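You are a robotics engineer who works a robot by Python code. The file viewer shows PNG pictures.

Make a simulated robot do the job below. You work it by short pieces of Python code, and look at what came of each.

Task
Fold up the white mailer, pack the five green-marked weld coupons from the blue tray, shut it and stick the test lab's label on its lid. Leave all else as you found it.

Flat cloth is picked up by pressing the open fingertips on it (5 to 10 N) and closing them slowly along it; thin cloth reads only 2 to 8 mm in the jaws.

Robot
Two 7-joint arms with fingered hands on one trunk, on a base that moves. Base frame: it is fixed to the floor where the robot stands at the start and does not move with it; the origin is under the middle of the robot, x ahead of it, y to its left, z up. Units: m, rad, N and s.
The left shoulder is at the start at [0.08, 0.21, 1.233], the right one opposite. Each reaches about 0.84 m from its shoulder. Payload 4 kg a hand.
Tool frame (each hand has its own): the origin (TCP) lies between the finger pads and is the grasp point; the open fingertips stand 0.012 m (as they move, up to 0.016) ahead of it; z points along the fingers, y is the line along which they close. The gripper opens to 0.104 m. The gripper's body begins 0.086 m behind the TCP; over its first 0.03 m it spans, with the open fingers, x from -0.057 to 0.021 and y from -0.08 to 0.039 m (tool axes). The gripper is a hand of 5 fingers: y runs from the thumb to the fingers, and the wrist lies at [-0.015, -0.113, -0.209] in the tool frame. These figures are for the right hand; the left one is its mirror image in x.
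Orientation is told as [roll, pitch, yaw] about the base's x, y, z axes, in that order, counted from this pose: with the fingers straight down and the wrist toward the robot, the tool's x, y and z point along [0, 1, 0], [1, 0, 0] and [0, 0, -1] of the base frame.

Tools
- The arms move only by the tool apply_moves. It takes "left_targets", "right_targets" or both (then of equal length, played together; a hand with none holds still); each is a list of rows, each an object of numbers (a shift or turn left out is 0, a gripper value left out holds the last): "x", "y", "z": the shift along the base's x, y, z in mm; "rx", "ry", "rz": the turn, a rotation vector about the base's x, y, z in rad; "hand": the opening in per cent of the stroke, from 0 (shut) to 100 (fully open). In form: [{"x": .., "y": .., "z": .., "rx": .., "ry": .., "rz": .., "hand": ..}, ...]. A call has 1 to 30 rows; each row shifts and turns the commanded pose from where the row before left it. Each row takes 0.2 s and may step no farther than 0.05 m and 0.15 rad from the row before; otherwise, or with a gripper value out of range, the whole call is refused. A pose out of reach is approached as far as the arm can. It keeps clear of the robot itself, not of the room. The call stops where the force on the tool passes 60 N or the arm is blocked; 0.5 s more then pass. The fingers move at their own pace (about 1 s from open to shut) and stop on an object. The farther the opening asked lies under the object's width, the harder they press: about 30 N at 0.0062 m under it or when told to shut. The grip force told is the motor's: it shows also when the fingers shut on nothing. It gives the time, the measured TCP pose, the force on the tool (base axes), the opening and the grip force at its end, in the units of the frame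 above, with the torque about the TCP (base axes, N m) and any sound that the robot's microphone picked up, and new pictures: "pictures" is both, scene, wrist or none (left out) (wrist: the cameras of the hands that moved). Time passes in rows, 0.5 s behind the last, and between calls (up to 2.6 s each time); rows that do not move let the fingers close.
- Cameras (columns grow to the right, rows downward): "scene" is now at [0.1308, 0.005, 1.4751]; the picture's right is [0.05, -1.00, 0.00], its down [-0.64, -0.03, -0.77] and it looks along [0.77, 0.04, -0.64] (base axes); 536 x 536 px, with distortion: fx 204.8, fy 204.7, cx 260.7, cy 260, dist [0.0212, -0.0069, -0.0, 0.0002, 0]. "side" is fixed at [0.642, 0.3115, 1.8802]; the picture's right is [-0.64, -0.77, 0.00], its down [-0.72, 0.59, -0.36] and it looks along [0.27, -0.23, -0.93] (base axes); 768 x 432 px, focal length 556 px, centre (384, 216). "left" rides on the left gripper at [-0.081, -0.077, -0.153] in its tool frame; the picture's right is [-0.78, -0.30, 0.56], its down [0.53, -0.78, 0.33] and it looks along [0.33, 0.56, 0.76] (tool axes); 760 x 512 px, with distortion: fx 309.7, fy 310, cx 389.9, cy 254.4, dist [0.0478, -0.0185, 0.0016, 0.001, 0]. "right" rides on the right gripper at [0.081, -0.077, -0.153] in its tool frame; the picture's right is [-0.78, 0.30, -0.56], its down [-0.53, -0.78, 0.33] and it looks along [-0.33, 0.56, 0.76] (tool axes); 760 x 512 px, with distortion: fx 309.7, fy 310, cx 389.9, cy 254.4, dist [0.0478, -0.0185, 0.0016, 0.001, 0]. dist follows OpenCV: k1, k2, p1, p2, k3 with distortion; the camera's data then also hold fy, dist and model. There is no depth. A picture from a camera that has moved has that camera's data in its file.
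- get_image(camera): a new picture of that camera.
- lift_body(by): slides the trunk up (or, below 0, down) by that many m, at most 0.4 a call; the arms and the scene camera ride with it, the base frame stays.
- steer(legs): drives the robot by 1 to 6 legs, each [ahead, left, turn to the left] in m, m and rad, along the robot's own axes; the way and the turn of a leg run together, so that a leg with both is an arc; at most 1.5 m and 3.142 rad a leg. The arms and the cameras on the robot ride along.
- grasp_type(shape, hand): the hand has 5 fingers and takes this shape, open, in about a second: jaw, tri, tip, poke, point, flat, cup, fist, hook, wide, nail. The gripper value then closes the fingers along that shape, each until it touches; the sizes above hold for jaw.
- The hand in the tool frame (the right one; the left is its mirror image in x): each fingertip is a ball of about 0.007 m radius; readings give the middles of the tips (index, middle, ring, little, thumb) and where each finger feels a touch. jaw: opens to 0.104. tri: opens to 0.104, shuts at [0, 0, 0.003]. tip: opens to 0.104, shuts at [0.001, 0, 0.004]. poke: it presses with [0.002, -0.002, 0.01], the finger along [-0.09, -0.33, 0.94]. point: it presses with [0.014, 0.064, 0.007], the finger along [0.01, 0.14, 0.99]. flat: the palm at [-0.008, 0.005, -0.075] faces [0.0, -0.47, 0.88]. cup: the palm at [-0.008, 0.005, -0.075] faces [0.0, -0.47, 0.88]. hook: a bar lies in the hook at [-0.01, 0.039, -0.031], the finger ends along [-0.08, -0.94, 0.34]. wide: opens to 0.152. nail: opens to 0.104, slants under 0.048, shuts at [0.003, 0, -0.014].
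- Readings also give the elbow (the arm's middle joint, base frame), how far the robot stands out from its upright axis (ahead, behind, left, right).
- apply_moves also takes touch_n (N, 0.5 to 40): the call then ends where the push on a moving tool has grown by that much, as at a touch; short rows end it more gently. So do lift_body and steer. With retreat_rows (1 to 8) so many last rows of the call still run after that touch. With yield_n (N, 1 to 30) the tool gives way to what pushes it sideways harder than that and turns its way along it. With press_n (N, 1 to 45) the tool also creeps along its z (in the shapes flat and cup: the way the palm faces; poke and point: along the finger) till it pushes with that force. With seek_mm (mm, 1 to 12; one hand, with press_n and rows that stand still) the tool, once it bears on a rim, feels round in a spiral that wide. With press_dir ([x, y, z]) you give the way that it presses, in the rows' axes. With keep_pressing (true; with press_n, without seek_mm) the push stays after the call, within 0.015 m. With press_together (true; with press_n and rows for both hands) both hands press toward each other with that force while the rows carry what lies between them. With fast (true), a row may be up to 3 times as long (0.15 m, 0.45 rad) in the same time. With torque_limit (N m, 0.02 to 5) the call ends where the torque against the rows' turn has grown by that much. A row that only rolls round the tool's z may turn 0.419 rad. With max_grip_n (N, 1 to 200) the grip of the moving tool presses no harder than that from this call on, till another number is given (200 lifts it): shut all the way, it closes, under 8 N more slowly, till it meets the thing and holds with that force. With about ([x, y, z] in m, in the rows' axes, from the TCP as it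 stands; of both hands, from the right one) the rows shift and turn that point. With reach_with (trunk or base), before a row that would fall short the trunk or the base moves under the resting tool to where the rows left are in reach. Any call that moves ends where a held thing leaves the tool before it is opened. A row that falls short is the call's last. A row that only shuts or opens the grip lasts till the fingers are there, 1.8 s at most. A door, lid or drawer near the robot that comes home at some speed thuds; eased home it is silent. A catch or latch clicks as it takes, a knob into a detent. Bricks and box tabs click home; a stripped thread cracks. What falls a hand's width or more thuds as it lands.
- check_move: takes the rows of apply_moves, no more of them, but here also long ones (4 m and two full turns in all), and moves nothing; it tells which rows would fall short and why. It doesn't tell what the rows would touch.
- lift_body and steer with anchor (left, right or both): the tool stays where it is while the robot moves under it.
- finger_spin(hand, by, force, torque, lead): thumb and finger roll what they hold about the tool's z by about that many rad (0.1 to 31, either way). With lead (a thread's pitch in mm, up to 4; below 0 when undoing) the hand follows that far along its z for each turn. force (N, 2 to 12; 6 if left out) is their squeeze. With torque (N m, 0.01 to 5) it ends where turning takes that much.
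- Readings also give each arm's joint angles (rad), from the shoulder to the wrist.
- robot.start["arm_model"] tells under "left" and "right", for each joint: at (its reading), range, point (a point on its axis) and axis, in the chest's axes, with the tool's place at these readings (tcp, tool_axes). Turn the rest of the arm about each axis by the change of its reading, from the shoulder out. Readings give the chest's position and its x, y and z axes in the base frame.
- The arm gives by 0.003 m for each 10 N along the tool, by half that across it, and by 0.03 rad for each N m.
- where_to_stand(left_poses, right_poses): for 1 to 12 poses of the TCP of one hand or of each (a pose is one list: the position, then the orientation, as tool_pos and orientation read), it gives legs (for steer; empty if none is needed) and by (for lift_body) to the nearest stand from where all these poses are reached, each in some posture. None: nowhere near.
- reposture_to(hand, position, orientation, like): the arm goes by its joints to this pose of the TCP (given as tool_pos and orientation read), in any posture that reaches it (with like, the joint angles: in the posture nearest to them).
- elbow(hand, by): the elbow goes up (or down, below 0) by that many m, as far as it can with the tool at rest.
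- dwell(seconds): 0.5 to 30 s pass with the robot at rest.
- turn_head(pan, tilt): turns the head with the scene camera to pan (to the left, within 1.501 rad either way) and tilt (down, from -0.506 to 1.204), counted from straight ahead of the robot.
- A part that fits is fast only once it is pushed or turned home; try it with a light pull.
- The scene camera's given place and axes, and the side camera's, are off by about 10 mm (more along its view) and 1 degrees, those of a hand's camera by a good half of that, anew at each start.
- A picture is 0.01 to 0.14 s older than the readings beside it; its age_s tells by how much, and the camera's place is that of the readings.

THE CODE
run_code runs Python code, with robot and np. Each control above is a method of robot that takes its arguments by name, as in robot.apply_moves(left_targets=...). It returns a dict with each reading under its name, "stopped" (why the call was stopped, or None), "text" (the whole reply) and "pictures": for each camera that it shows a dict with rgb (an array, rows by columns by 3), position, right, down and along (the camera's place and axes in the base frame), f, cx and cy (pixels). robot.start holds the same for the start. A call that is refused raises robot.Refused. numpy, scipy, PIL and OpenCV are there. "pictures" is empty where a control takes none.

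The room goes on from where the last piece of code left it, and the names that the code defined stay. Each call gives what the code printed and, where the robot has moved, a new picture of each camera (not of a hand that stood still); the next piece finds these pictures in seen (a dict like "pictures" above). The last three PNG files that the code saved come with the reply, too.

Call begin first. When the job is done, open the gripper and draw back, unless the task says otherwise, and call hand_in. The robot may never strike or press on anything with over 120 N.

Request:
begin()

```text
The code runs in /workdir/runs/start0.
t: 0.0
left_tool_pos: [0.4963, 0.1985, 1.0555]
left_orientation: [0.001, 0.002, 0.001]
left_contact_force: [0.4, 0.0, 0.7]
left_wrist_torque: [0.01, -0.01, 0.0]
left_width: 0.1037
left_grasp_force: 0.0
left_shape: jaw
left_fingertips: [[-0.0064, 0.058, 0.0035], [0.0116, 0.06, 0.0045], [0.0279, 0.0606, -0.0001], [0.0429, 0.0575, -0.0194], [-0.0002, -0.0601, 0.0024]]
left_joint angles: [0.037, 0.702, -0.03, 1.957, 0.026, -2.011, 0.012]
left_elbow: [0.2605, 0.2154, 0.9935]
right_tool_pos: [0.464, -0.1408, 1.0378]
right_orientation: [0.0, 0.004, 0.0]
right_contact_force: [-0.3, 0.7, -0.4]
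right_wrist_torque: [0.0, -0.01, 0.01]
right_width: 0.1035
right_grasp_force: 0.2
right_shape: jaw
right_fingertips: [[0.0062, 0.0574, 0.0033], [-0.0114, 0.059, 0.0046], [-0.0282, 0.0585, 0.0001], [-0.0428, 0.0567, -0.0193], [0.0, -0.0586, 0.0023]]
right_joint angles: [-0.274, 0.593, 0.084, 2.068, -0.178, -2.014, 0.059]
right_elbow: [0.226, -0.1666, 0.9731]
trunk travel left (down, up): [-0.608, 0.232]
robot x, y, heading: [-0.0028, -0.0018, -0.0]
stands out: [0.573, 0.27, 0.277, 0.289]
chest position: [0.0029, -0.0003, 1.2329]
chest axes: [[1.0, 0.0, -0.0025], [0.0, 1.0, -0.0002], [0.0025, 0.0002, 1.0]]
head pan, tilt: [0.047, 0.686]
at 0 s; pictures: scene, right, left, side
```

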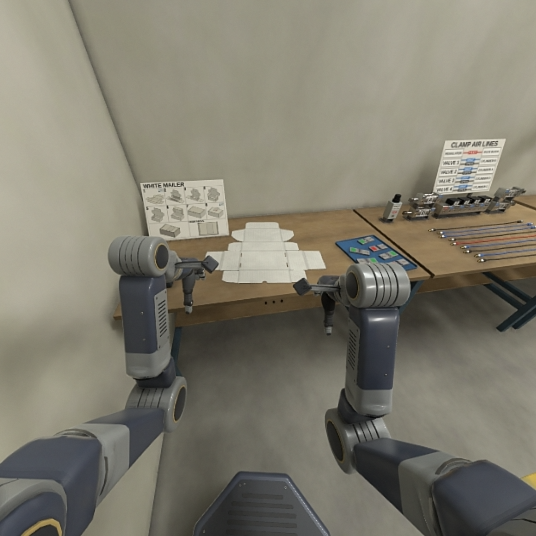

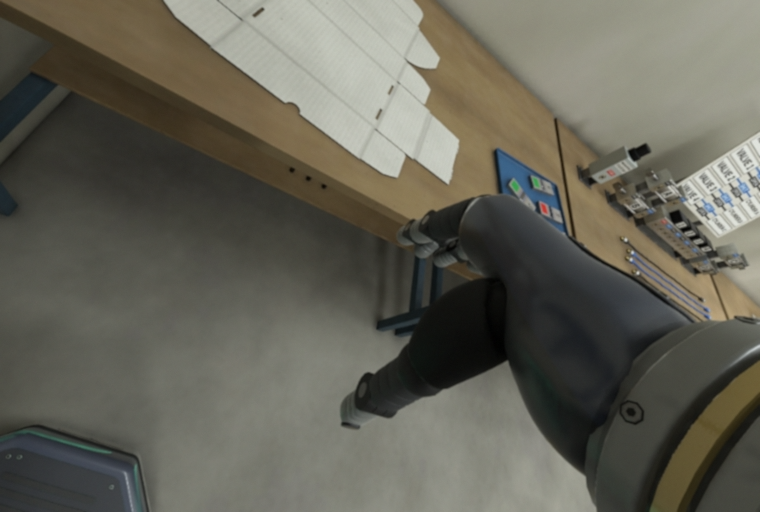

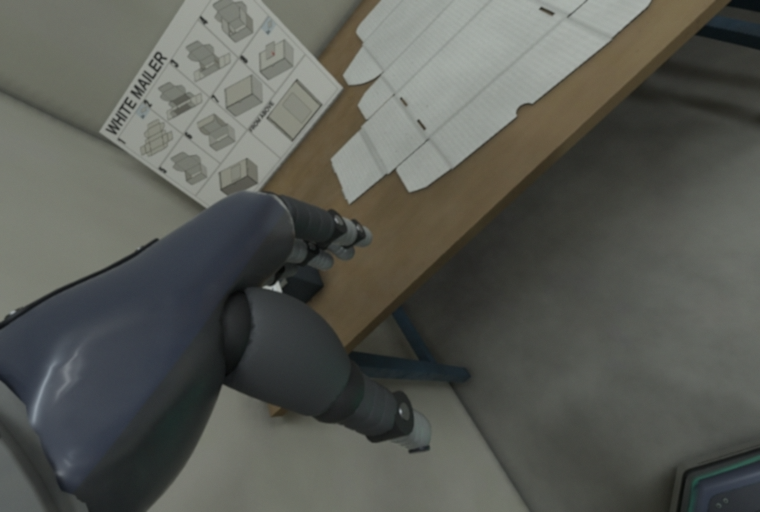

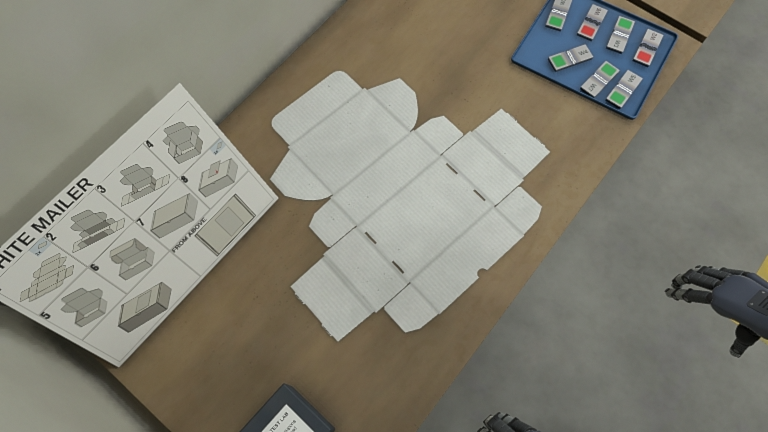

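```python
import numpy as np, cv2, json
from PIL import Image
print(robot.start.keys())
for k,v in robot.start['pictures'].items():
    print(k,{a:(b if a!='rgb' else b.shape) for a,b in v.items()})
print(robot.start['arm_model'])
print([m for m in dir(robot) if not m.startswith('_')])
def save(name,rgb,box=None,scale=1):
    im=Image.fromarray(np.asarray(rgb).astype(np.uint8))
    if box: im=im.crop(box)
    if scale!=1: im=im.resize((int(im.width*scale),int(im.height*scale)),Image.LANCZOS)
    im.save(name)
P=robot.start['pictures']
save('a.png',P['side']['rgb'],(0,70,290,380),4)
save('b.png',P['side']['rgb'],(250,50,580,360),4)
save('c.png',P['side']['rgb'],(500,0,720,130),5)
```

```text
dict_keys(['stopped', 'text', 't', 'left_tool_pos', 'left_orientation', 'left_contact_force', 'left_wrist_torque', 'left_width', 'left_grasp_force', 'left_shape', 'left_fingertips', 'left_joint angles', 'left_elbow', 'right_tool_pos', 'right_orientation', 'right_contact_force', 'right_wrist_torque', 'right_width', 'right_grasp_force', 'right_shape', 'right_fingertips', 'right_joint angles', 'right_elbow', 'trunk travel left (down, up)', 'robot x, y, heading', 'stands out', 'chest position', 'chest axes', 'head pan, tilt', 'pictures', 'arm_model'])
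scene {'position': array([0.1308, 0.005 , 1.4751]), 'right': array([ 4.740e-02, -9.989e-01,  1.000e-04]), 'down': array([-0.6353, -0.0303, -0.7717]), 'along': array([ 0.7708,  0.0365, -0.636 ]), 'f': 204.8, 'cx': 260.7, 'cy': 260.0, 'fy': 204.7, 'dist': array([ 0.0212, -0.0069, -0.    ,  0.0002,  0.    ]), 'model': 'radial', 'age_s': 0.106, 'rgb': (536, 536, 3)}
right {'position': array([ 0.388 , -0.0574,  1.192 ]), 'right': array([ 0.2979, -0.7755,  0.5566]), 'down': array([-0.7765, -0.5361, -0.3312]), 'along': array([ 0.5553, -0.3336, -0.7618]), 'f': 309.7, 'cx': 389.9, 'cy': 254.4, 'fy': 310.0, 'dist': array([ 0.0478, -0.0185,  0.0016,  0.001 ,  0.    ]), 'model': 'radial', 'age_s': 0.122, 'rgb': (512, 760, 3)}
left {'position': array([0.4209, 0.1175, 1.2082]), 'right': array([-0.295 , -0.777 , -0.5561]), 'down': array([-0.7778,  0.5333, -0.3326]), 'along': array([ 0.5551,  0.3343, -0.7617]), 'f': 309.7, 'cx': 389.9, 'cy': 254.4, 'fy': 310.0, 'dist': array([ 0.0478, -0.0185,  0.0016,  0.001 ,  0.    ]), 'model': 'radial', 'age_s': 0.126, 'rgb': (512, 760, 3)}
side {'position': array([0.642 , 0.3115, 1.8802]), 'right': array([-0.6354, -0.7722,  0.    ]), 'down': array([-0.7217,  0.5938, -0.3558]), 'along': array([ 0.2747, -0.2261, -0.9346]), 'f': 556.2, 'cx': 384.0, 'cy': 216.0, 'age_s': 0.128, 'rgb': (432, 768, 3)}
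{'left': {'at': [0.03613, 0.70162, -0.03002, 1.95582, 0.02583, -2.00975, 0.01222], 'range': [[-1.8675, 1.8675], [-1.15192, 2.16421], [-2.56563, 2.56563], [0.03491, 2.56563], [-2.86234, 2.86234], [-2.00713, 2.00713], [-3.00197, 3.00197]], 'point': [[0.0767, 0.2097, 0.0703], [0.0769, 0.2097, 0.0003], [0.1351, 0.2118, -0.0683], [0.2557, 0.2168, -0.2412], [0.2825, 0.2153, -0.1469], [0.3771, 0.213, 0.0338], [0.4195, 0.2131, -0.0219]], 'axis': [[-0.0025, -0.0002, 1.0], [0.0361, -0.9993, -0.0001], [-0.647, -0.0235, 0.7621], [0.0132, -0.9997, -0.0196], [-0.4636, 0.0112, -0.886], [-0.0097, -0.9999, -0.0076], [-0.6049, -0.0002, 0.7963]], 'slides': [False, False, False, False, False, False, False], 'tcp': [0.4914, 0.1981, -0.175], 'tool_axes': [[-0.0001, 1.0, 0.0002], [1.0, 0.0001, 0.0039], [0.0039, 0.0002, -1.0]]}, 'right': {'at': [-0.27402, 0.59428, 0.0843, 2.06822, -0.17733, -2.01359, 0.05882], 'range': [[-1.8675, 1.8675], [-1.15192, 2.16421], [-2.56563, 2.56563], [0.03491, 2.56563], [-2.86234, 2.86234], [-2.00713, 2.00713], [-3.00197, 3.00197]], 'point': [[0.0767, -0.2103, 0.0702], [0.0769, -0.2103, 0.0002], [0.1256, -0.1966, -0.0742], [0.2229, -0.1676, -0.2591], [0.2497, -0.1666, -0.1648], [0.3433, -0.1558, 0.0161], [0.3857, -0.1558, -0.0396]], 'axis': [[0.0025, 0.0002, -1.0], [0.2707, -0.9627, 0.0005], [0.541, 0.1517, -0.8272], [0.2026, -0.9781, -0.0469], [0.4591, 0.0526, 0.8868], [0.0469, -0.9983, 0.035], [0.6049, 0.0005, -0.7963]], 'slides': [False, False, False, False, False, False, False], 'tcp': [0.4576, -0.1407, -0.1927], 'tool_axes': [[0.0, 1.0, 0.0006], [1.0, 0.0, 0.0039], [0.0039, 0.0006, -1.0]]}}
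['Refused', 'start']
at 0 s; pictures: a.png, b.png, c.png
```

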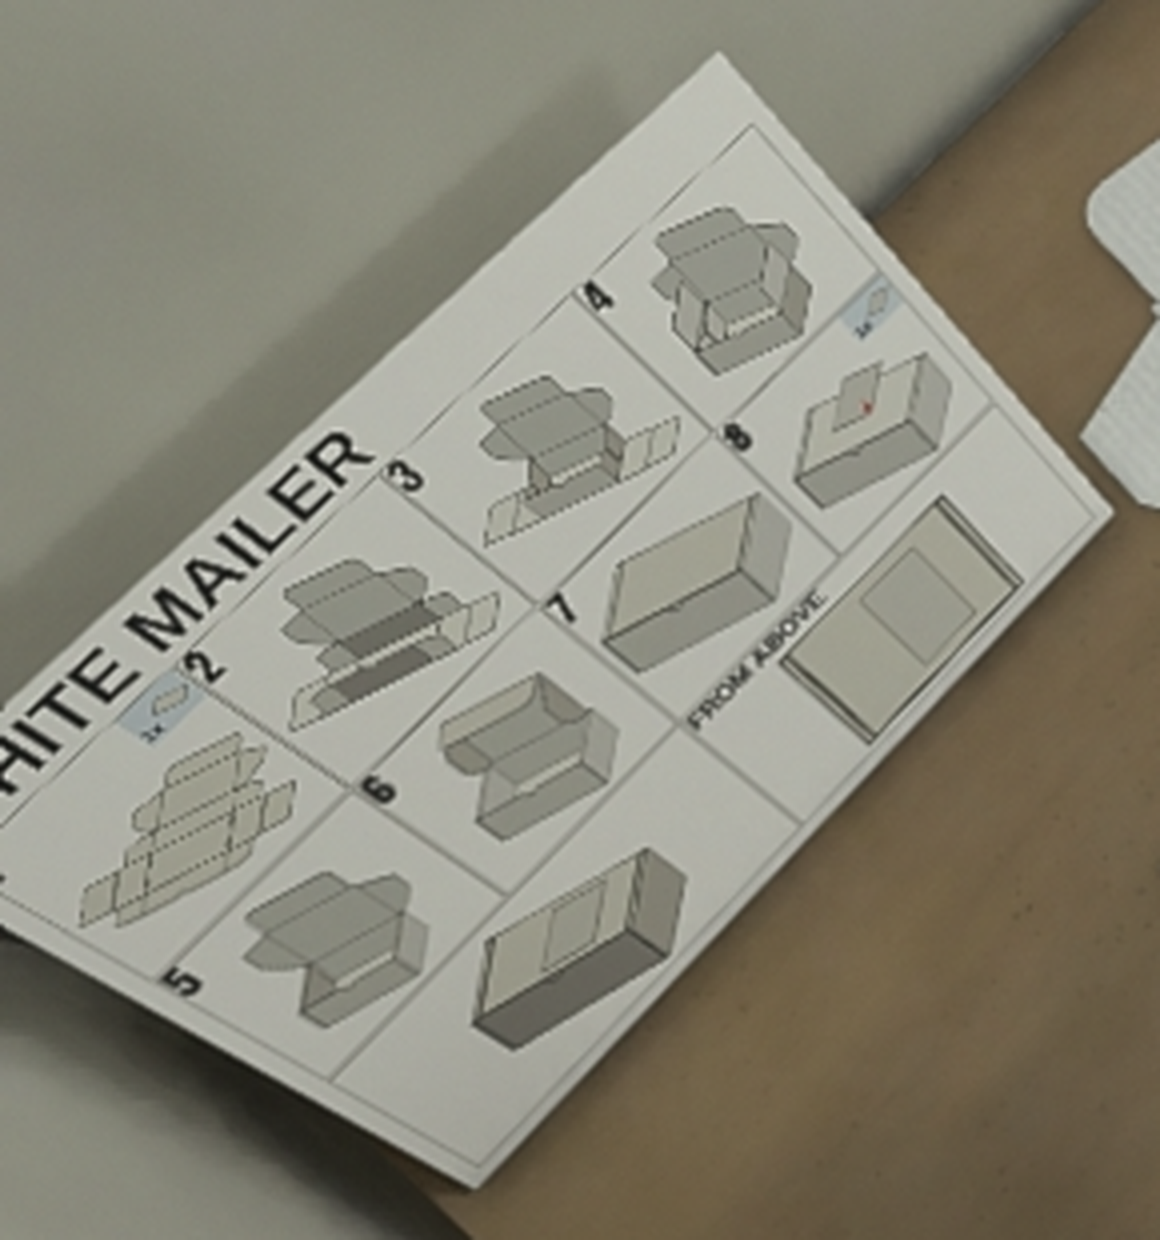

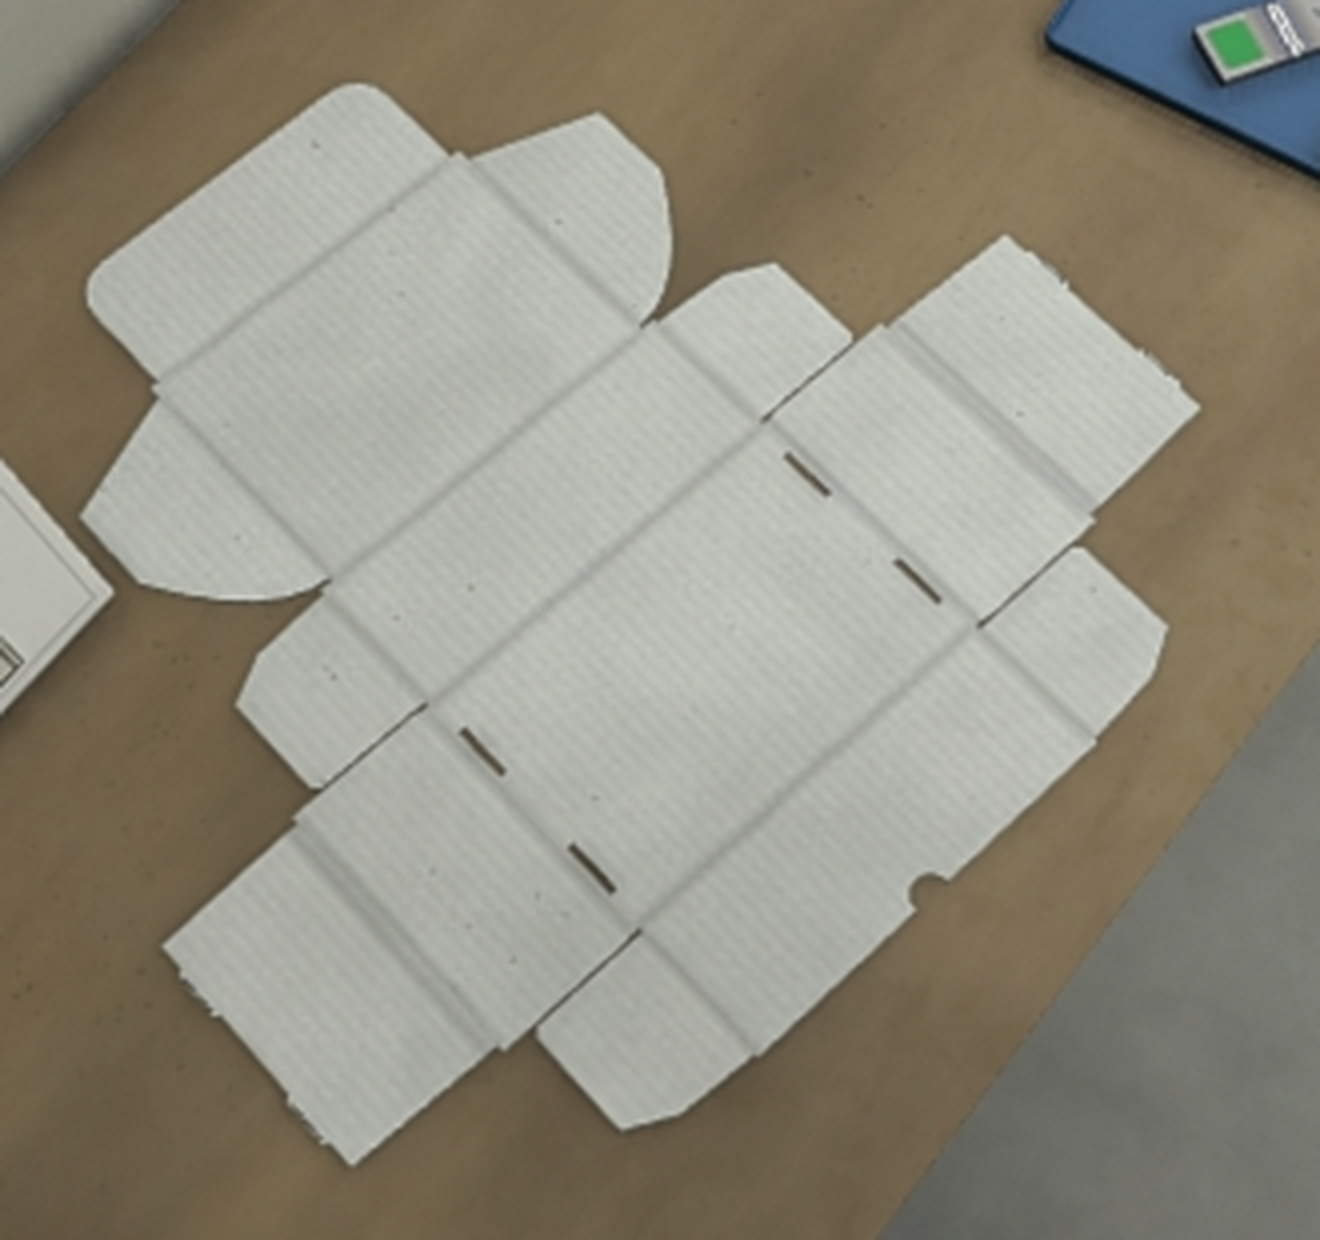

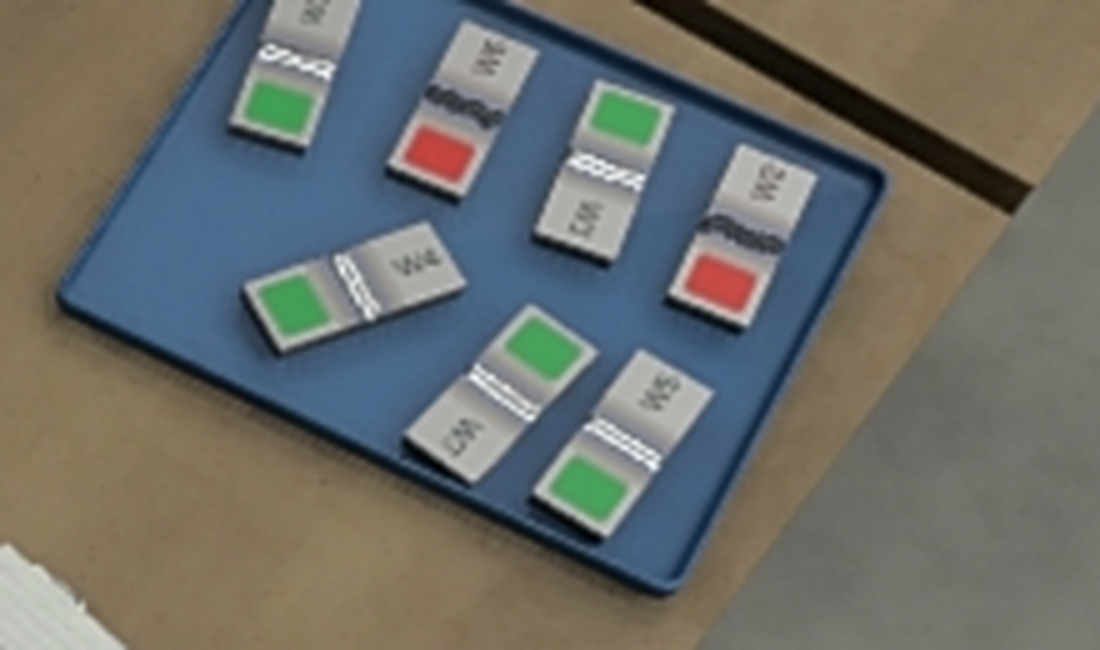

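```python
from scipy.spatial.transform import Rotation as Rot
def ray(c,u,v):
    fx=c['f']; fy=c.get('fy',fx)
    if 'dist' in c:
        K=np.array([[fx,0,c['cx']],[0,fy,c['cy']],[0,0,1.]])
        p=cv2.undistortPoints(np.array([[[u,v]]],float),K,np.array(c['dist'],float))[0,0]
    else: p=[(u-c['cx'])/fx,(v-c['cy'])/fy]
    d=np.array(c['right'])*p[0]+np.array(c['down'])*p[1]+np.array(c['along'])
    return np.array(c['position'],float),d/np.linalg.norm(d)
def onz(c,u,v,z):
    o,d=ray(c,u,v); return o+d*(z-o[2])/d[2]
def proj(c,X):
    X=np.atleast_2d(np.array(X,float))-c['position']
    x=X@c['right']/(X@c['along']); y=X@c['down']/(X@c['along'])
    if 'dist' in c:
        k1,k2,p1,p2,k3=c['dist']; r2=x*x+y*y
        s=1+k1*r2+k2*r2**2+k3*r2**3
        x,y=x*s+2*p1*x*y+p2*(r2+2*x*x), y*s+p1*(r2+2*y*y)+2*p2*x*y
    return np.stack([c['cx']+c['f']*x,c['cy']+c.get('fy',c['f'])*y],1)
def tri(*obs):
    A=np.zeros((3,3));b=np.zeros(3);rs=[]
    for c,u,v in obs:
        o,d=ray(c,u,v);M=np.eye(3)-np.outer(d,d);A+=M;b+=M@o;rs.append((o,M))
    X=np.linalg.solve(A,b)
    return X,[round(float(np.linalg.norm(M@(X-o))),4) for o,M in rs]
np.set_printoptions(precision=4,suppress=True,linewidth=150)
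print('notch',tri((P['side'],480,271),(P['right'],292,104),(P['left'],524,106),(P['scene'],264,281)))
print('notch',tri((P['right'],292,104),(P['left'],524,106)))
print('slot',tri((P['side'],398,267),(P['right'],258,12),(P['left'],421,123)))
print('slot',tri((P['side'],479,195),(P['right'],379,114),(P['left'],547,10)))
save('a.png',P['left']['rgb'],(90,0,360,220),4)
save('b.png',P['scene']['rgb'],(120,160,440,330),4)
save('c.png',P['side']['rgb'],(220,360,360,432),5)
```

```text
notch (array([0.7368, 0.0123, 0.8699]), [0.0136, 0.0019, 0.0066, 0.0095])
notch (array([0.7513, 0.0144, 0.8565]), [0.0019, 0.0019])
slot (array([0.8419, 0.1217, 0.8704]), [0.0095, 0.0056, 0.0122])
slot (array([ 0.855 , -0.0928,  0.8685]), [0.0126, 0.0058, 0.0111])
at 0 s; pictures: a.png, b.png, c.png
```

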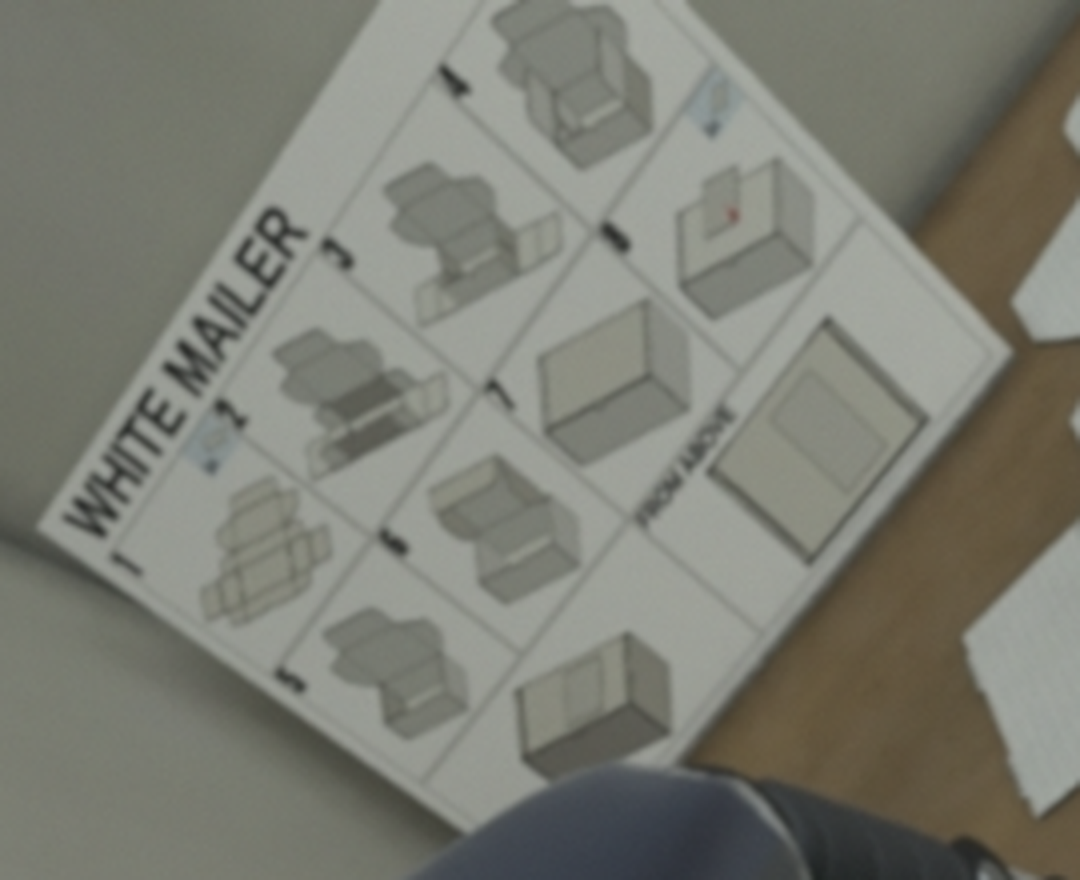

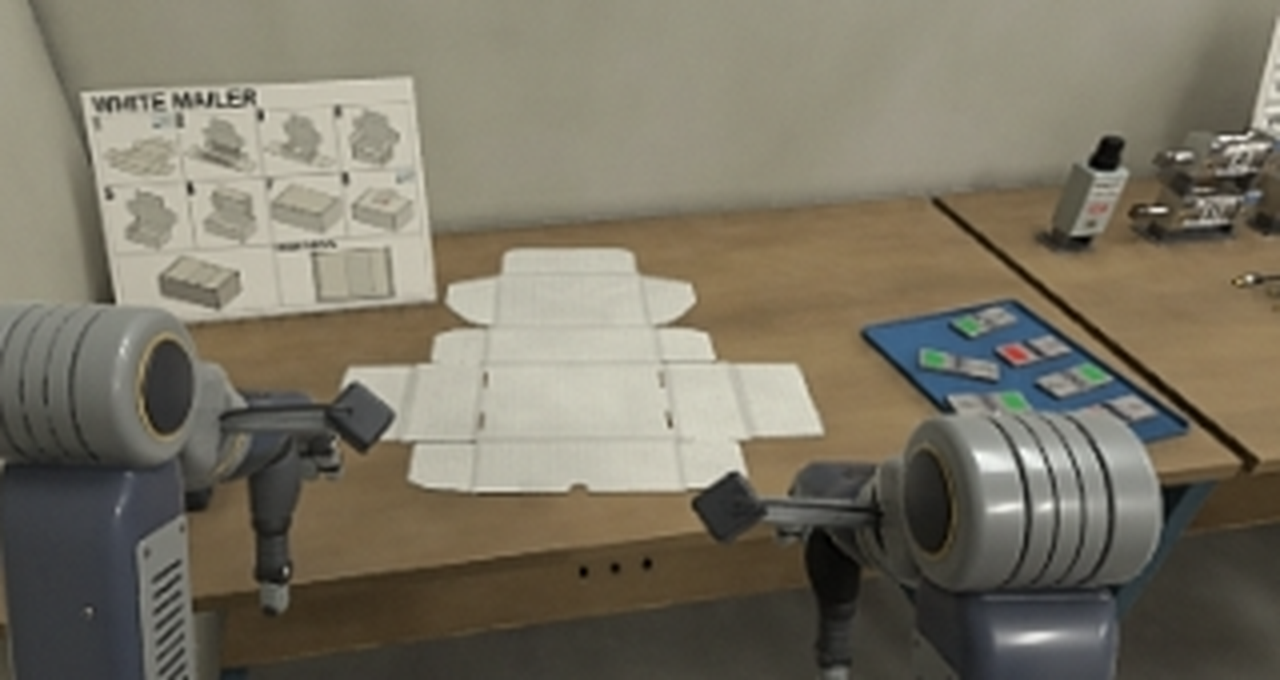

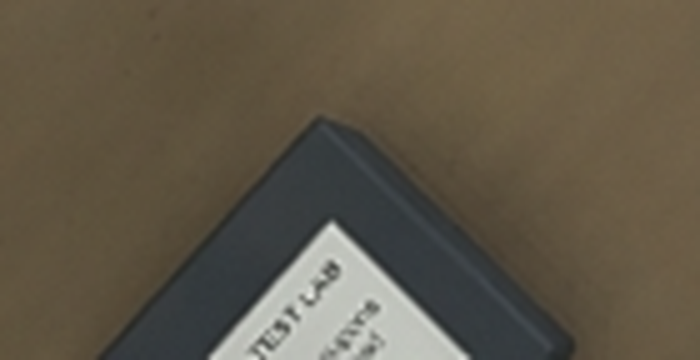

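```python
def topview(c,z,x0,x1,y0,y1,res=0.001,grid=0.05,name=None):
    xs=np.arange(x1,x0,-res); ys=np.arange(y1,y0,-res)
    X,Y=np.meshgrid(xs,ys,indexing='ij')
    pts=np.stack([X.ravel(),Y.ravel(),np.full(X.size,z)],1)
    uv=proj(c,pts).astype(np.float32)
    bad=((pts-c['position'])@c['along'])/np.linalg.norm(pts-c['position'],axis=1)<0.45
    uv[bad]=-10
    im=cv2.remap(np.ascontiguousarray(c['rgb']),uv[:,0].reshape(X.shape),uv[:,1].reshape(X.shape),cv2.INTER_CUBIC)
    if grid:
        ov=im.copy()
        for x in np.arange(np.ceil(x0/grid)*grid,x1,grid):
            r=int(round((x1-x)/res)); cv2.line(ov,(0,r),(im.shape[1],r),(255,255,0),1)
        for y in np.arange(np.ceil(y0/grid)*grid,y1,grid):
            r=int(round((y1-y)/res)); cv2.line(ov,(r,0),(r,im.shape[0]),(255,255,0),1)
        im=cv2.addWeighted(im,0.75,ov,0.25,0)
        for x in np.arange(np.ceil(x0/grid)*grid,x1,grid):
            r=int(round((x1-x)/res)); cv2.putText(im,'%.2f'%x,(0,r-2),0,0.4,(255,0,0),1)
        for y in np.arange(np.ceil(y0/grid)*grid,y1,grid):
            r=int(round((y1-y)/res)); cv2.putText(im,'%.2f'%y,(r+2,10),0,0.4,(255,0,0),1)
    if name: Image.fromarray(im).save(name)
    return im
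topview(P['side'],0.865,0.55,1.4,-0.75,0.65,name='a.png');
topview(P['scene'],0.865,0.55,1.4,-0.75,0.65,name='b.png');
r=robot.turn_head(pan=0.9,tilt=0.8); save('c.png',r['pictures']['scene']['rgb'],scale=2)
```

```text
at 2 s; pictures: scene, side, a.png, b.png, c.png
```

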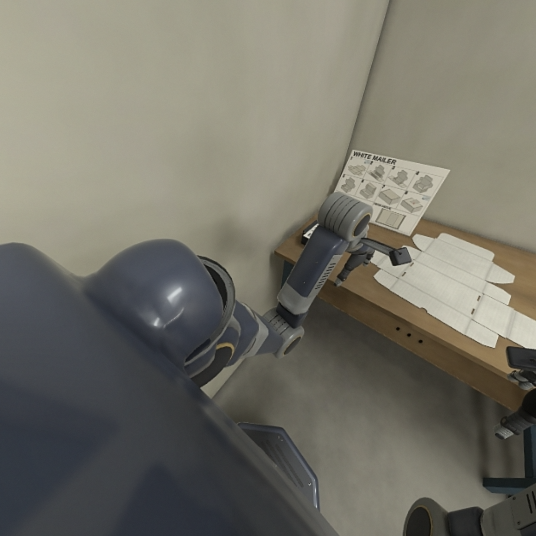

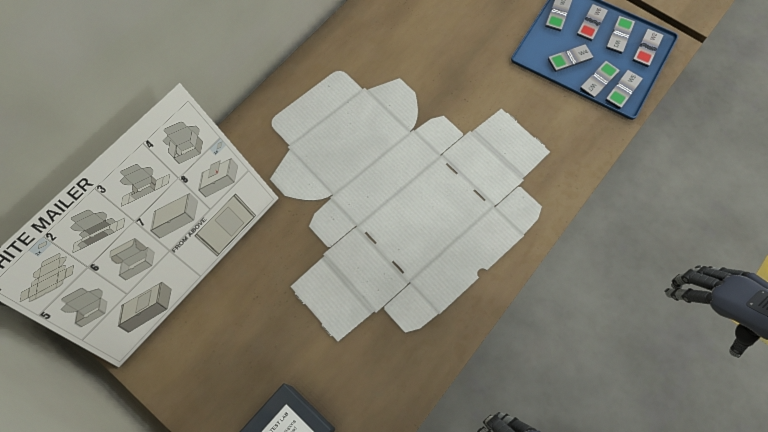

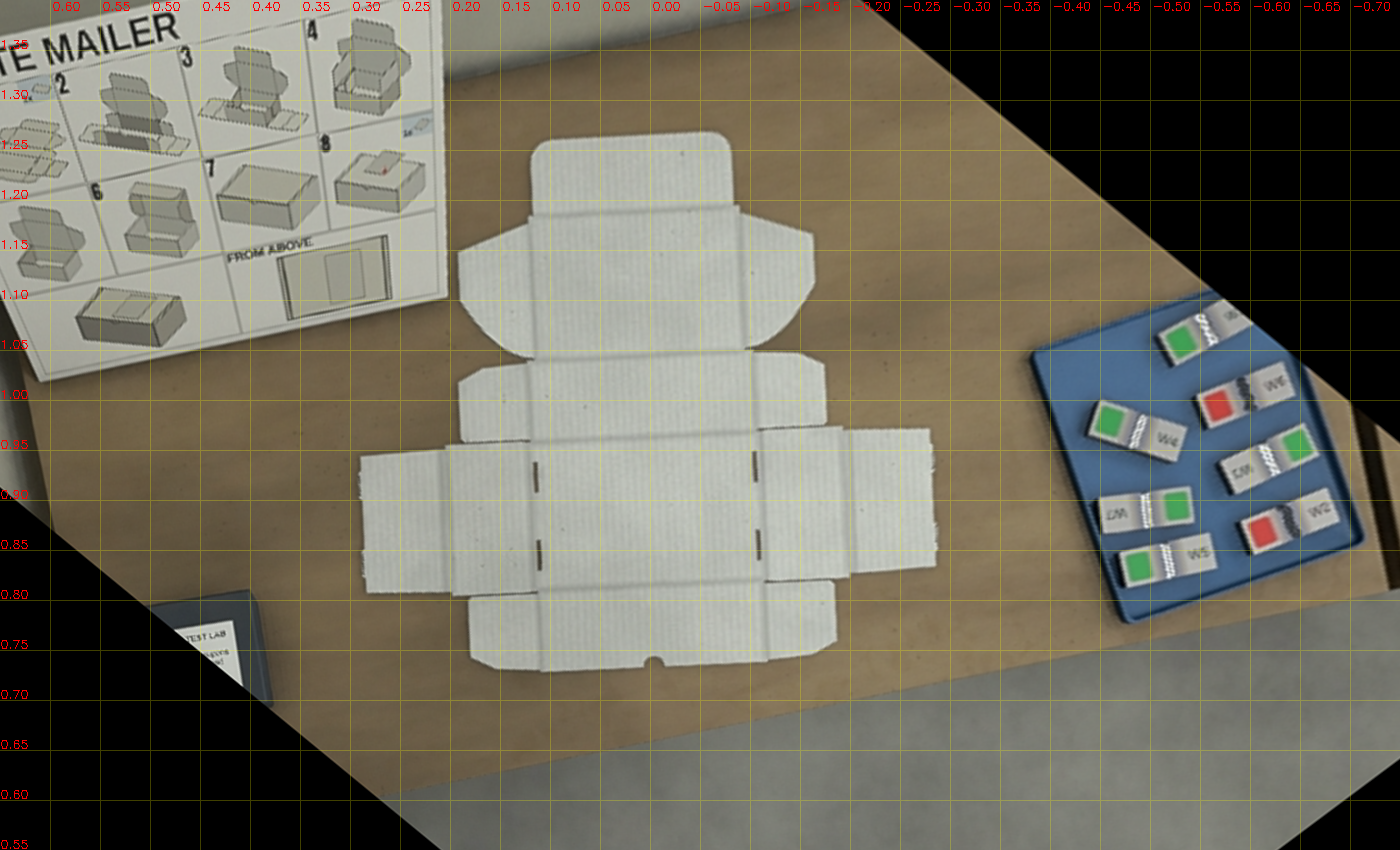

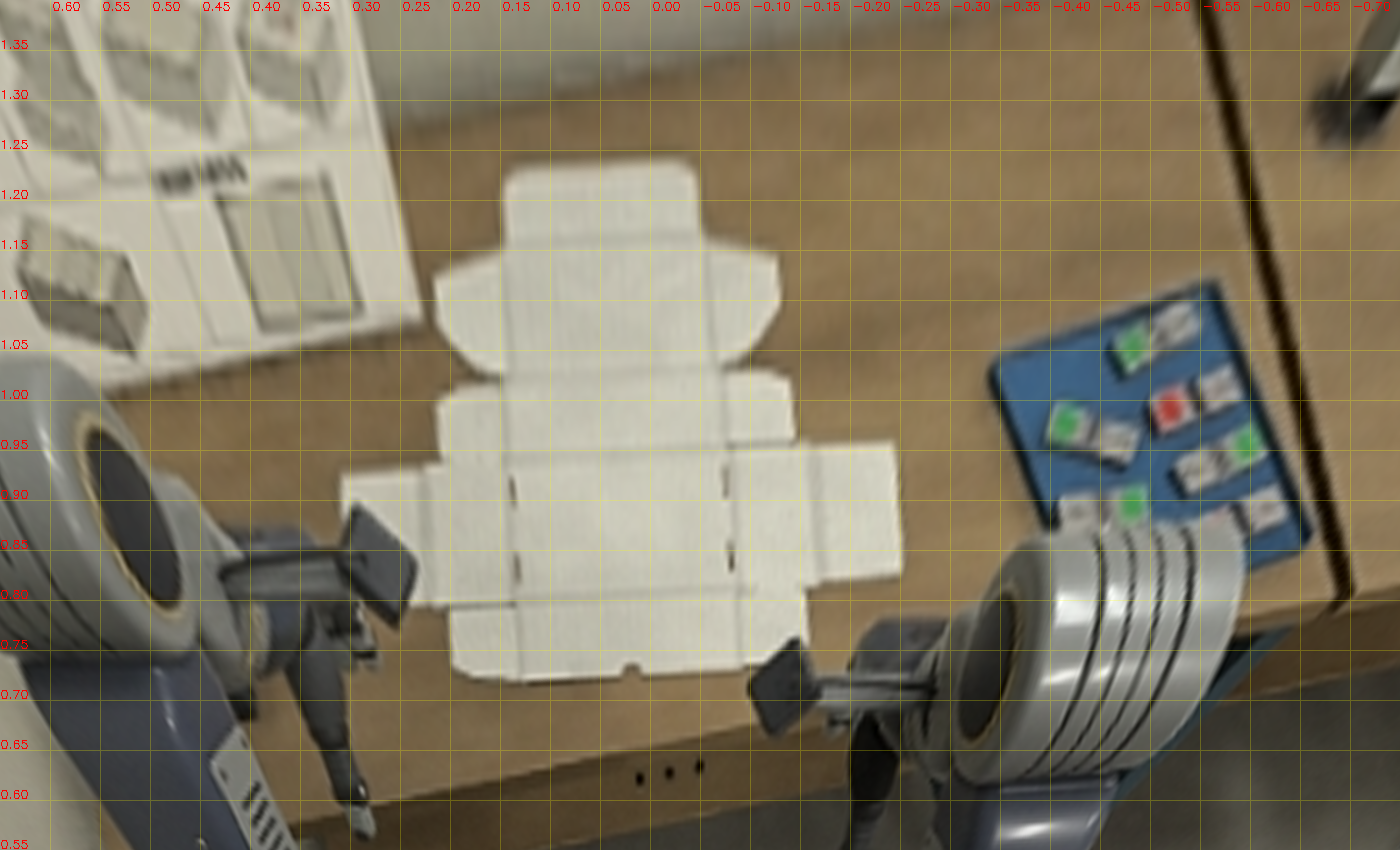

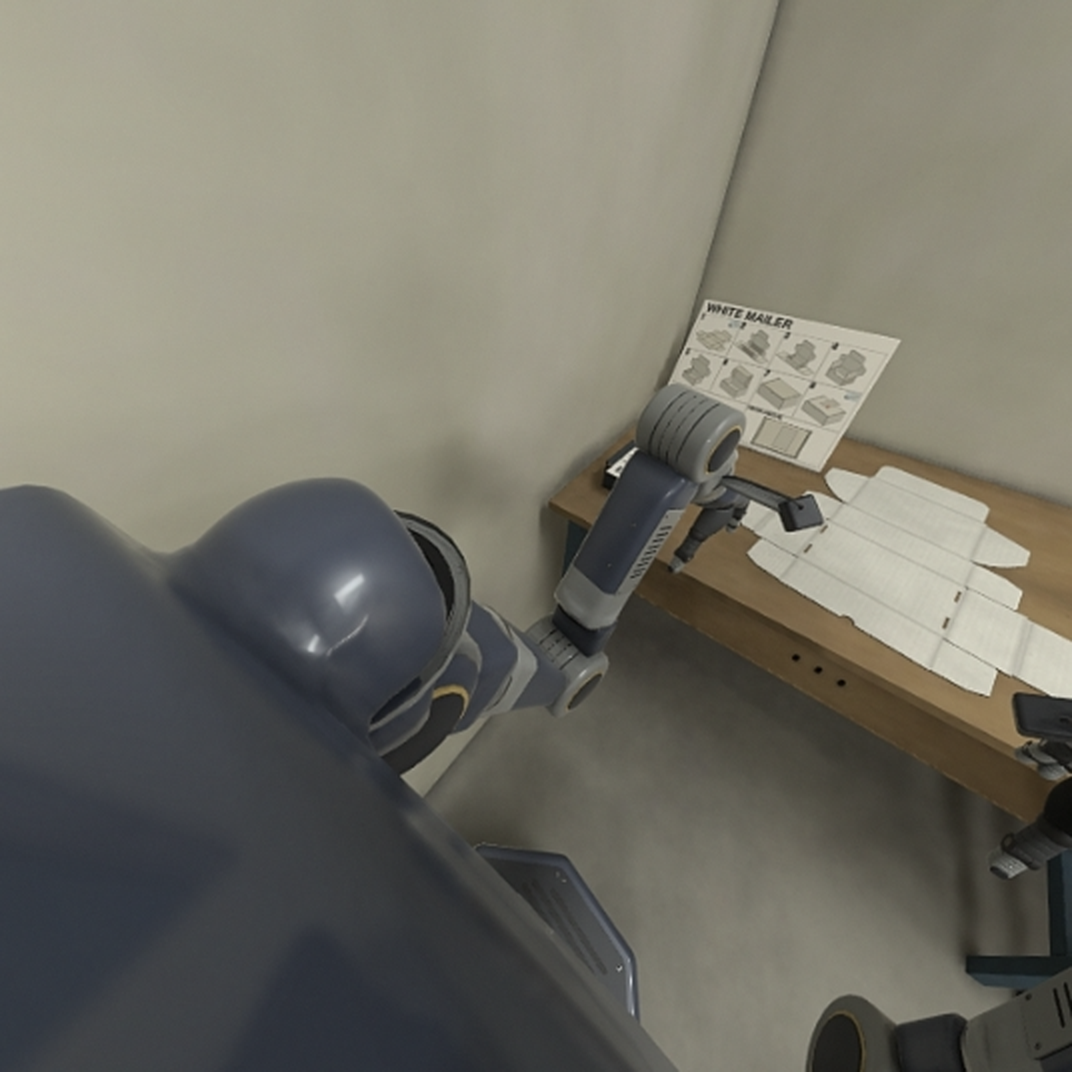

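```python
import time
robot.turn_head(pan=0.0,tilt=0.9)
r=robot.lift_body(by=0.10)
r=robot.steer(legs=[[0.33,-0.03,0.04]])
print(r['text'])
```

```text
t: 7.9
left_tool_pos: [0.821, 0.1968, 1.1548]
left_orientation: [0.0, 0.002, 0.044]
left_contact_force: [-1.3, -0.3, -0.2]
left_wrist_torque: [0.01, -0.02, -0.01]
left_width: 0.1037
left_grasp_force: 0.1
left_shape: jaw
left_fingertips: [[-0.0064, 0.058, 0.0035], [0.0116, 0.06, 0.0045], [0.0279, 0.0606, -0.0001], [0.0429, 0.0575, -0.0194], [-0.0002, -0.0601, 0.0024]]
left_joint angles: [0.038, 0.702, -0.031, 1.955, 0.028, -2.011, 0.012]
left_elbow: [0.5786, 0.2043, 1.0919]
right_tool_pos: [0.8015, -0.1439, 1.1376]
right_orientation: [0.001, 0.003, 0.042]
right_contact_force: [1.3, 0.1, 0.0]
right_wrist_torque: [0.02, -0.01, 0.0]
right_width: 0.1035
right_grasp_force: 0.1
right_shape: jaw
right_fingertips: [[0.0062, 0.0574, 0.0033], [-0.0114, 0.059, 0.0046], [-0.0282, 0.0585, 0.0001], [-0.0428, 0.0567, -0.0193], [0.0, -0.0586, 0.0023]]
right_joint angles: [-0.272, 0.593, 0.082, 2.068, -0.176, -2.014, 0.059]
right_elbow: [0.5657, -0.1789, 1.0752]
trunk travel left (down, up): [-0.708, 0.132]
robot x, y, heading: [0.334, -0.0253, 0.042]
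stands out: [0.574, 0.27, 0.277, 0.289]
chest position: [0.3369, -0.022, 1.3333]
chest axes: [[0.9991, 0.0414, -0.0032], [-0.0414, 0.9991, -0.0001], [0.0032, 0.0003, 1.0]]
head pan, tilt: [0.002, 0.902]
at 8 s; pictures: scene, right, left, side
```

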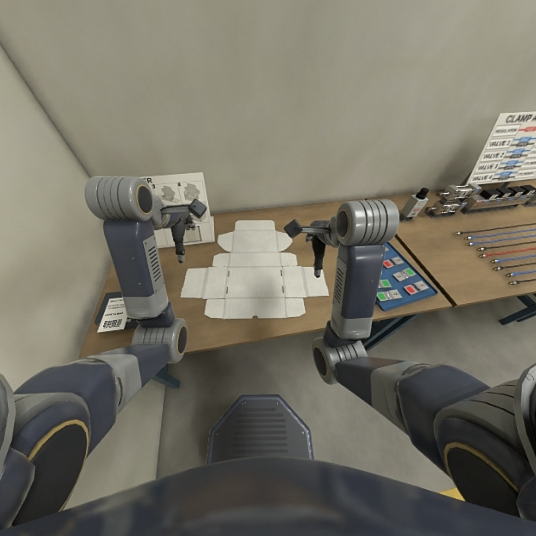

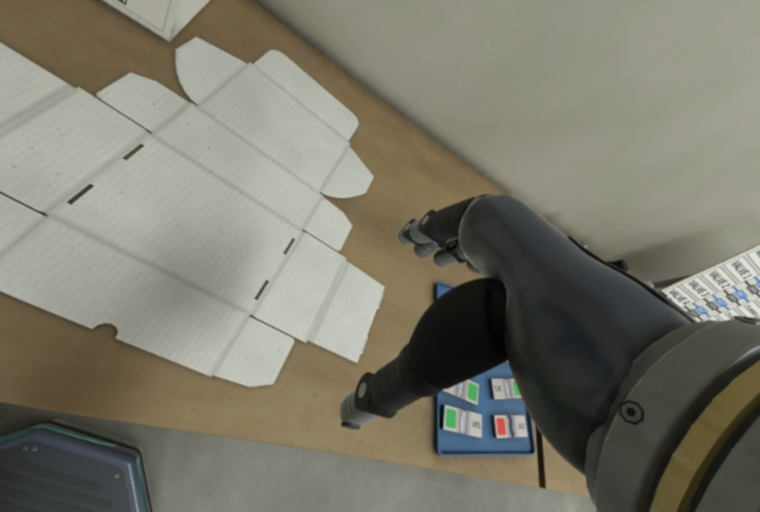

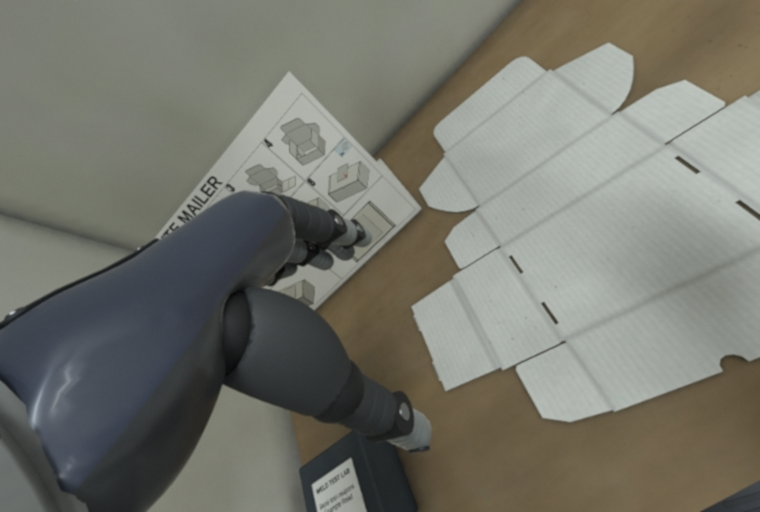

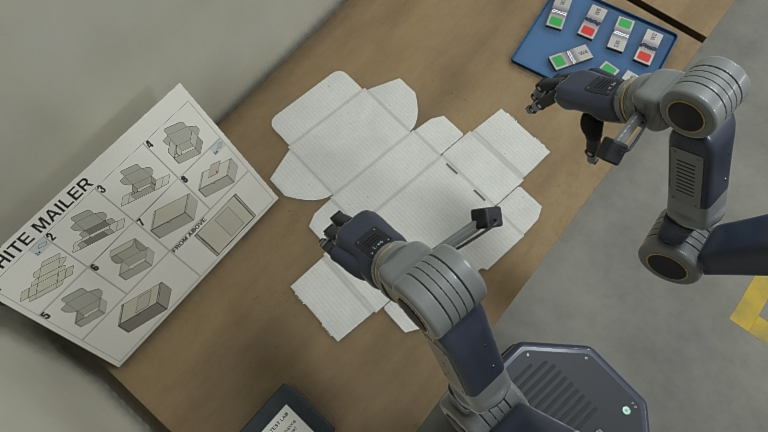

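```python
R0=np.array([[0,1,0],[1,0,0],[0,0,-1.]]).T
def rpy(r=0,p=0,y=0): return Rot.from_euler('xyz',[r,p,y]).as_matrix()@R0
def torpy(R): return Rot.from_matrix(R@R0.T).as_euler('xyz')
def rv(ax,a): 
    ax=np.array(ax,float); return Rot.from_rotvec(ax/np.linalg.norm(ax)*a).as_matrix()
D=np.pi/180
S={'r':r}
def upd(r):
    S['r']=r; return r
def pose(h,r=None):
    r=r or S['r']; return np.array(r[h+'_tool_pos']),rpy(*r[h+'_orientation'])
CMD={h:pose(h) for h in('left','right')}
def sync(h=None):
    for k in ([h] if h else ('left','right')): CMD[k]=pose(k)
def brief(r=None,hs=('left','right')):
    r=r or S['r']
    if r.get('stopped'): print('STOP:',r['stopped'])
    for h in hs:
        print(h[0].upper(),'p',np.array(r[h+'_tool_pos']),'o',np.round(np.array(r[h+'_orientation'])/D,1),'F',r[h+'_contact_force'],'w',r[h+'_width'],'g',r[h+'_grasp_force'])
    extra(r)
KNOWN=('t:','left_tool','left_ori','left_contact','left_wrist','left_width','left_grasp','left_shape','left_fingertips','left_joint','left_elbow','right_tool','right_ori','right_contact','right_wrist','right_width','right_grasp','right_shape','right_fingertips','right_joint','right_elbow','trunk travel','robot x','stands out','chest','head pan')
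def extra(r):
    for l in r['text'].split('\n'):
        if l.strip() and not l.startswith(KNOWN): print('  |',l[:300])
def interp(a,b,n):
    (p0,Ra),(p1,Rb)=a[:2],b[:2]; w=Rot.from_matrix(Rb@Ra.T).as_rotvec()
    return [(p0+(np.array(p1)-p0)*i/n,Rot.from_rotvec(w*i/n).as_matrix()@Ra) for i in range(1,n+1)]
def nsteps(a,b,step,astep):
    return max(1,int(np.ceil(np.linalg.norm(np.array(b[0])-a[0])/step-1e-6)),int(np.ceil(Rot.from_matrix(b[1]@a[1].T).magnitude()/astep-1e-6)))
def rows_of(start,wps):
    out=[];p0,Ra=start
    for w in wps:
        p,R=np.array(w[0]),w[1]; d=(p-p0)*1000; q=Rot.from_matrix(R@Ra.T).as_rotvec()
        row=dict(x=float(d[0]),y=float(d[1]),z=float(d[2]),rx=float(q[0]),ry=float(q[1]),rz=float(q[2]))
        if len(w)>2 and w[2] is not None: row['hand']=float(w[2])
        out.append(row);p0,Ra=p,R
    return out
def play(L=None,R=None,step=0.03,astep=0.12,quiet=False,**kw):
    """L,R: lists of waypoints (pos,Rmat[,hand]); subdivided together"""
    W={h:w for h,w in(('left',L),('right',R)) if w is not None}
    W={h:([w] if isinstance(w,tuple) else w) for h,w in W.items()}
    n=max(len(w) for w in W.values())
    W={h:w+[w[-1]]*(n-len(w)) for h,w in W.items()}
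    out={h:[] for h in W}; cur={h:CMD[h] for h in W}
    for i in range(n):
        m=max(nsteps(cur[h],W[h][i],step,astep) for h in W)
        for h in W:
            w=W[h][i]; seg=interp(cur[h],w,m)
            hd=w[2] if len(w)>2 else None
            out[h]+=[(p,Rm,hd) for p,Rm in seg]; cur[h]=seg[-1]
    N=len(next(iter(out.values())))
    for s in range(0,N,30):
        args={h+'_targets':rows_of(CMD[h],out[h][s:s+30]) for h in W}
        r=upd(robot.apply_moves(**args,**kw))
        for h in W: CMD[h]=out[h][s:s+30][-1][:2]
        bad=r['stopped'] or any(k in kw for k in('press_n','yield_n'))
        for h in W:
            e=np.linalg.norm(pose(h)[0]-CMD[h][0])
            if bad or e>0.012:
                if not bad: print('!! off by',h,round(e,4))
                sync(h)
        if r['stopped']: break
        if s+30<N: extra(r)
    if not quiet: brief(r,list(W))
    return r
def go(h,*a,**kw): return play(**{h[0].upper():(a[0] if len(a)==1 else tuple(a))},**kw)
def check(h,wps,step=0.05,astep=0.15):
    if isinstance(wps,tuple): wps=[wps]
    t=robot.check_move(**{h+'_targets':rows_of(CMD[h],wps)})['text']; print(h,t[:700])
def shape(h,s):
    r=upd(robot.grasp_type(shape=s,hand=h)); return r
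def img(c): return robot.get_image(camera=c)['pictures'][c]
VIEWS=[]
def grab(*cs):
    for c in cs:
        p=img(c); p['cam']=c; p['r']={k:v for k,v in S['r'].items() if k!='pictures'}; VIEWS.append(p)
    return len(VIEWS)-1
for c in('scene','left','right','side'):
    p=dict(P[c]);p['cam']=c;p['r']={k:v for k,v in robot.start.items() if k!='pictures'};VIEWS.append(p)
grab('scene','left','right')
check('left',(np.array([0.80,0.42,1.05]),rpy(0,0,0.2)))
check('right',(np.array([0.85,-0.2,1.0]),rpy(0,0,0.0)))
r=play(L=(np.array([0.80,0.36,1.15]),rpy(0,0,0.3)),R=(np.array([0.85,-0.2,1.0]),rpy(0,0,0.0)))
grab('left','right','scene')
print(r['left_elbow'],r['right_elbow'])
```

```text
left every row is in reach
left fingertips at the last pose, as now bent (base frame): [[0.857, 0.425, 1.048], [0.854, 0.442, 1.047], [0.852, 0.459, 1.051], [0.846, 0.473, 1.07], [0.741, 0.408, 1.049]]
right every row is in reach
right fingertips at the last pose, as now bent (base frame): [[0.906, -0.194, 0.998], [0.907, -0.211, 0.997], [0.907, -0.228, 1.001], [0.905, -0.243, 1.02], [0.789, -0.2, 0.998]]
L p [0.7994 0.3593 1.15  ] o [-0.2  0.1 17. ] F [-0.3, -0.1, -0.4] w 0.1037 g 0.1
R p [ 0.8492 -0.1979  1.0012] o [0. 0. 0.] F [-0.1, -0.1, 1.0] w 0.1037 g 0.0
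  | left joints allow a turn about the tool's z of: [2.793, -3.316]
  | right joints allow a turn about the tool's z of: [3.316, -3.491]
[0.5757, 0.2558, 1.0955] [0.4863, -0.2143, 1.0397]
at 10 s; pictures: scene, right, left, side
```

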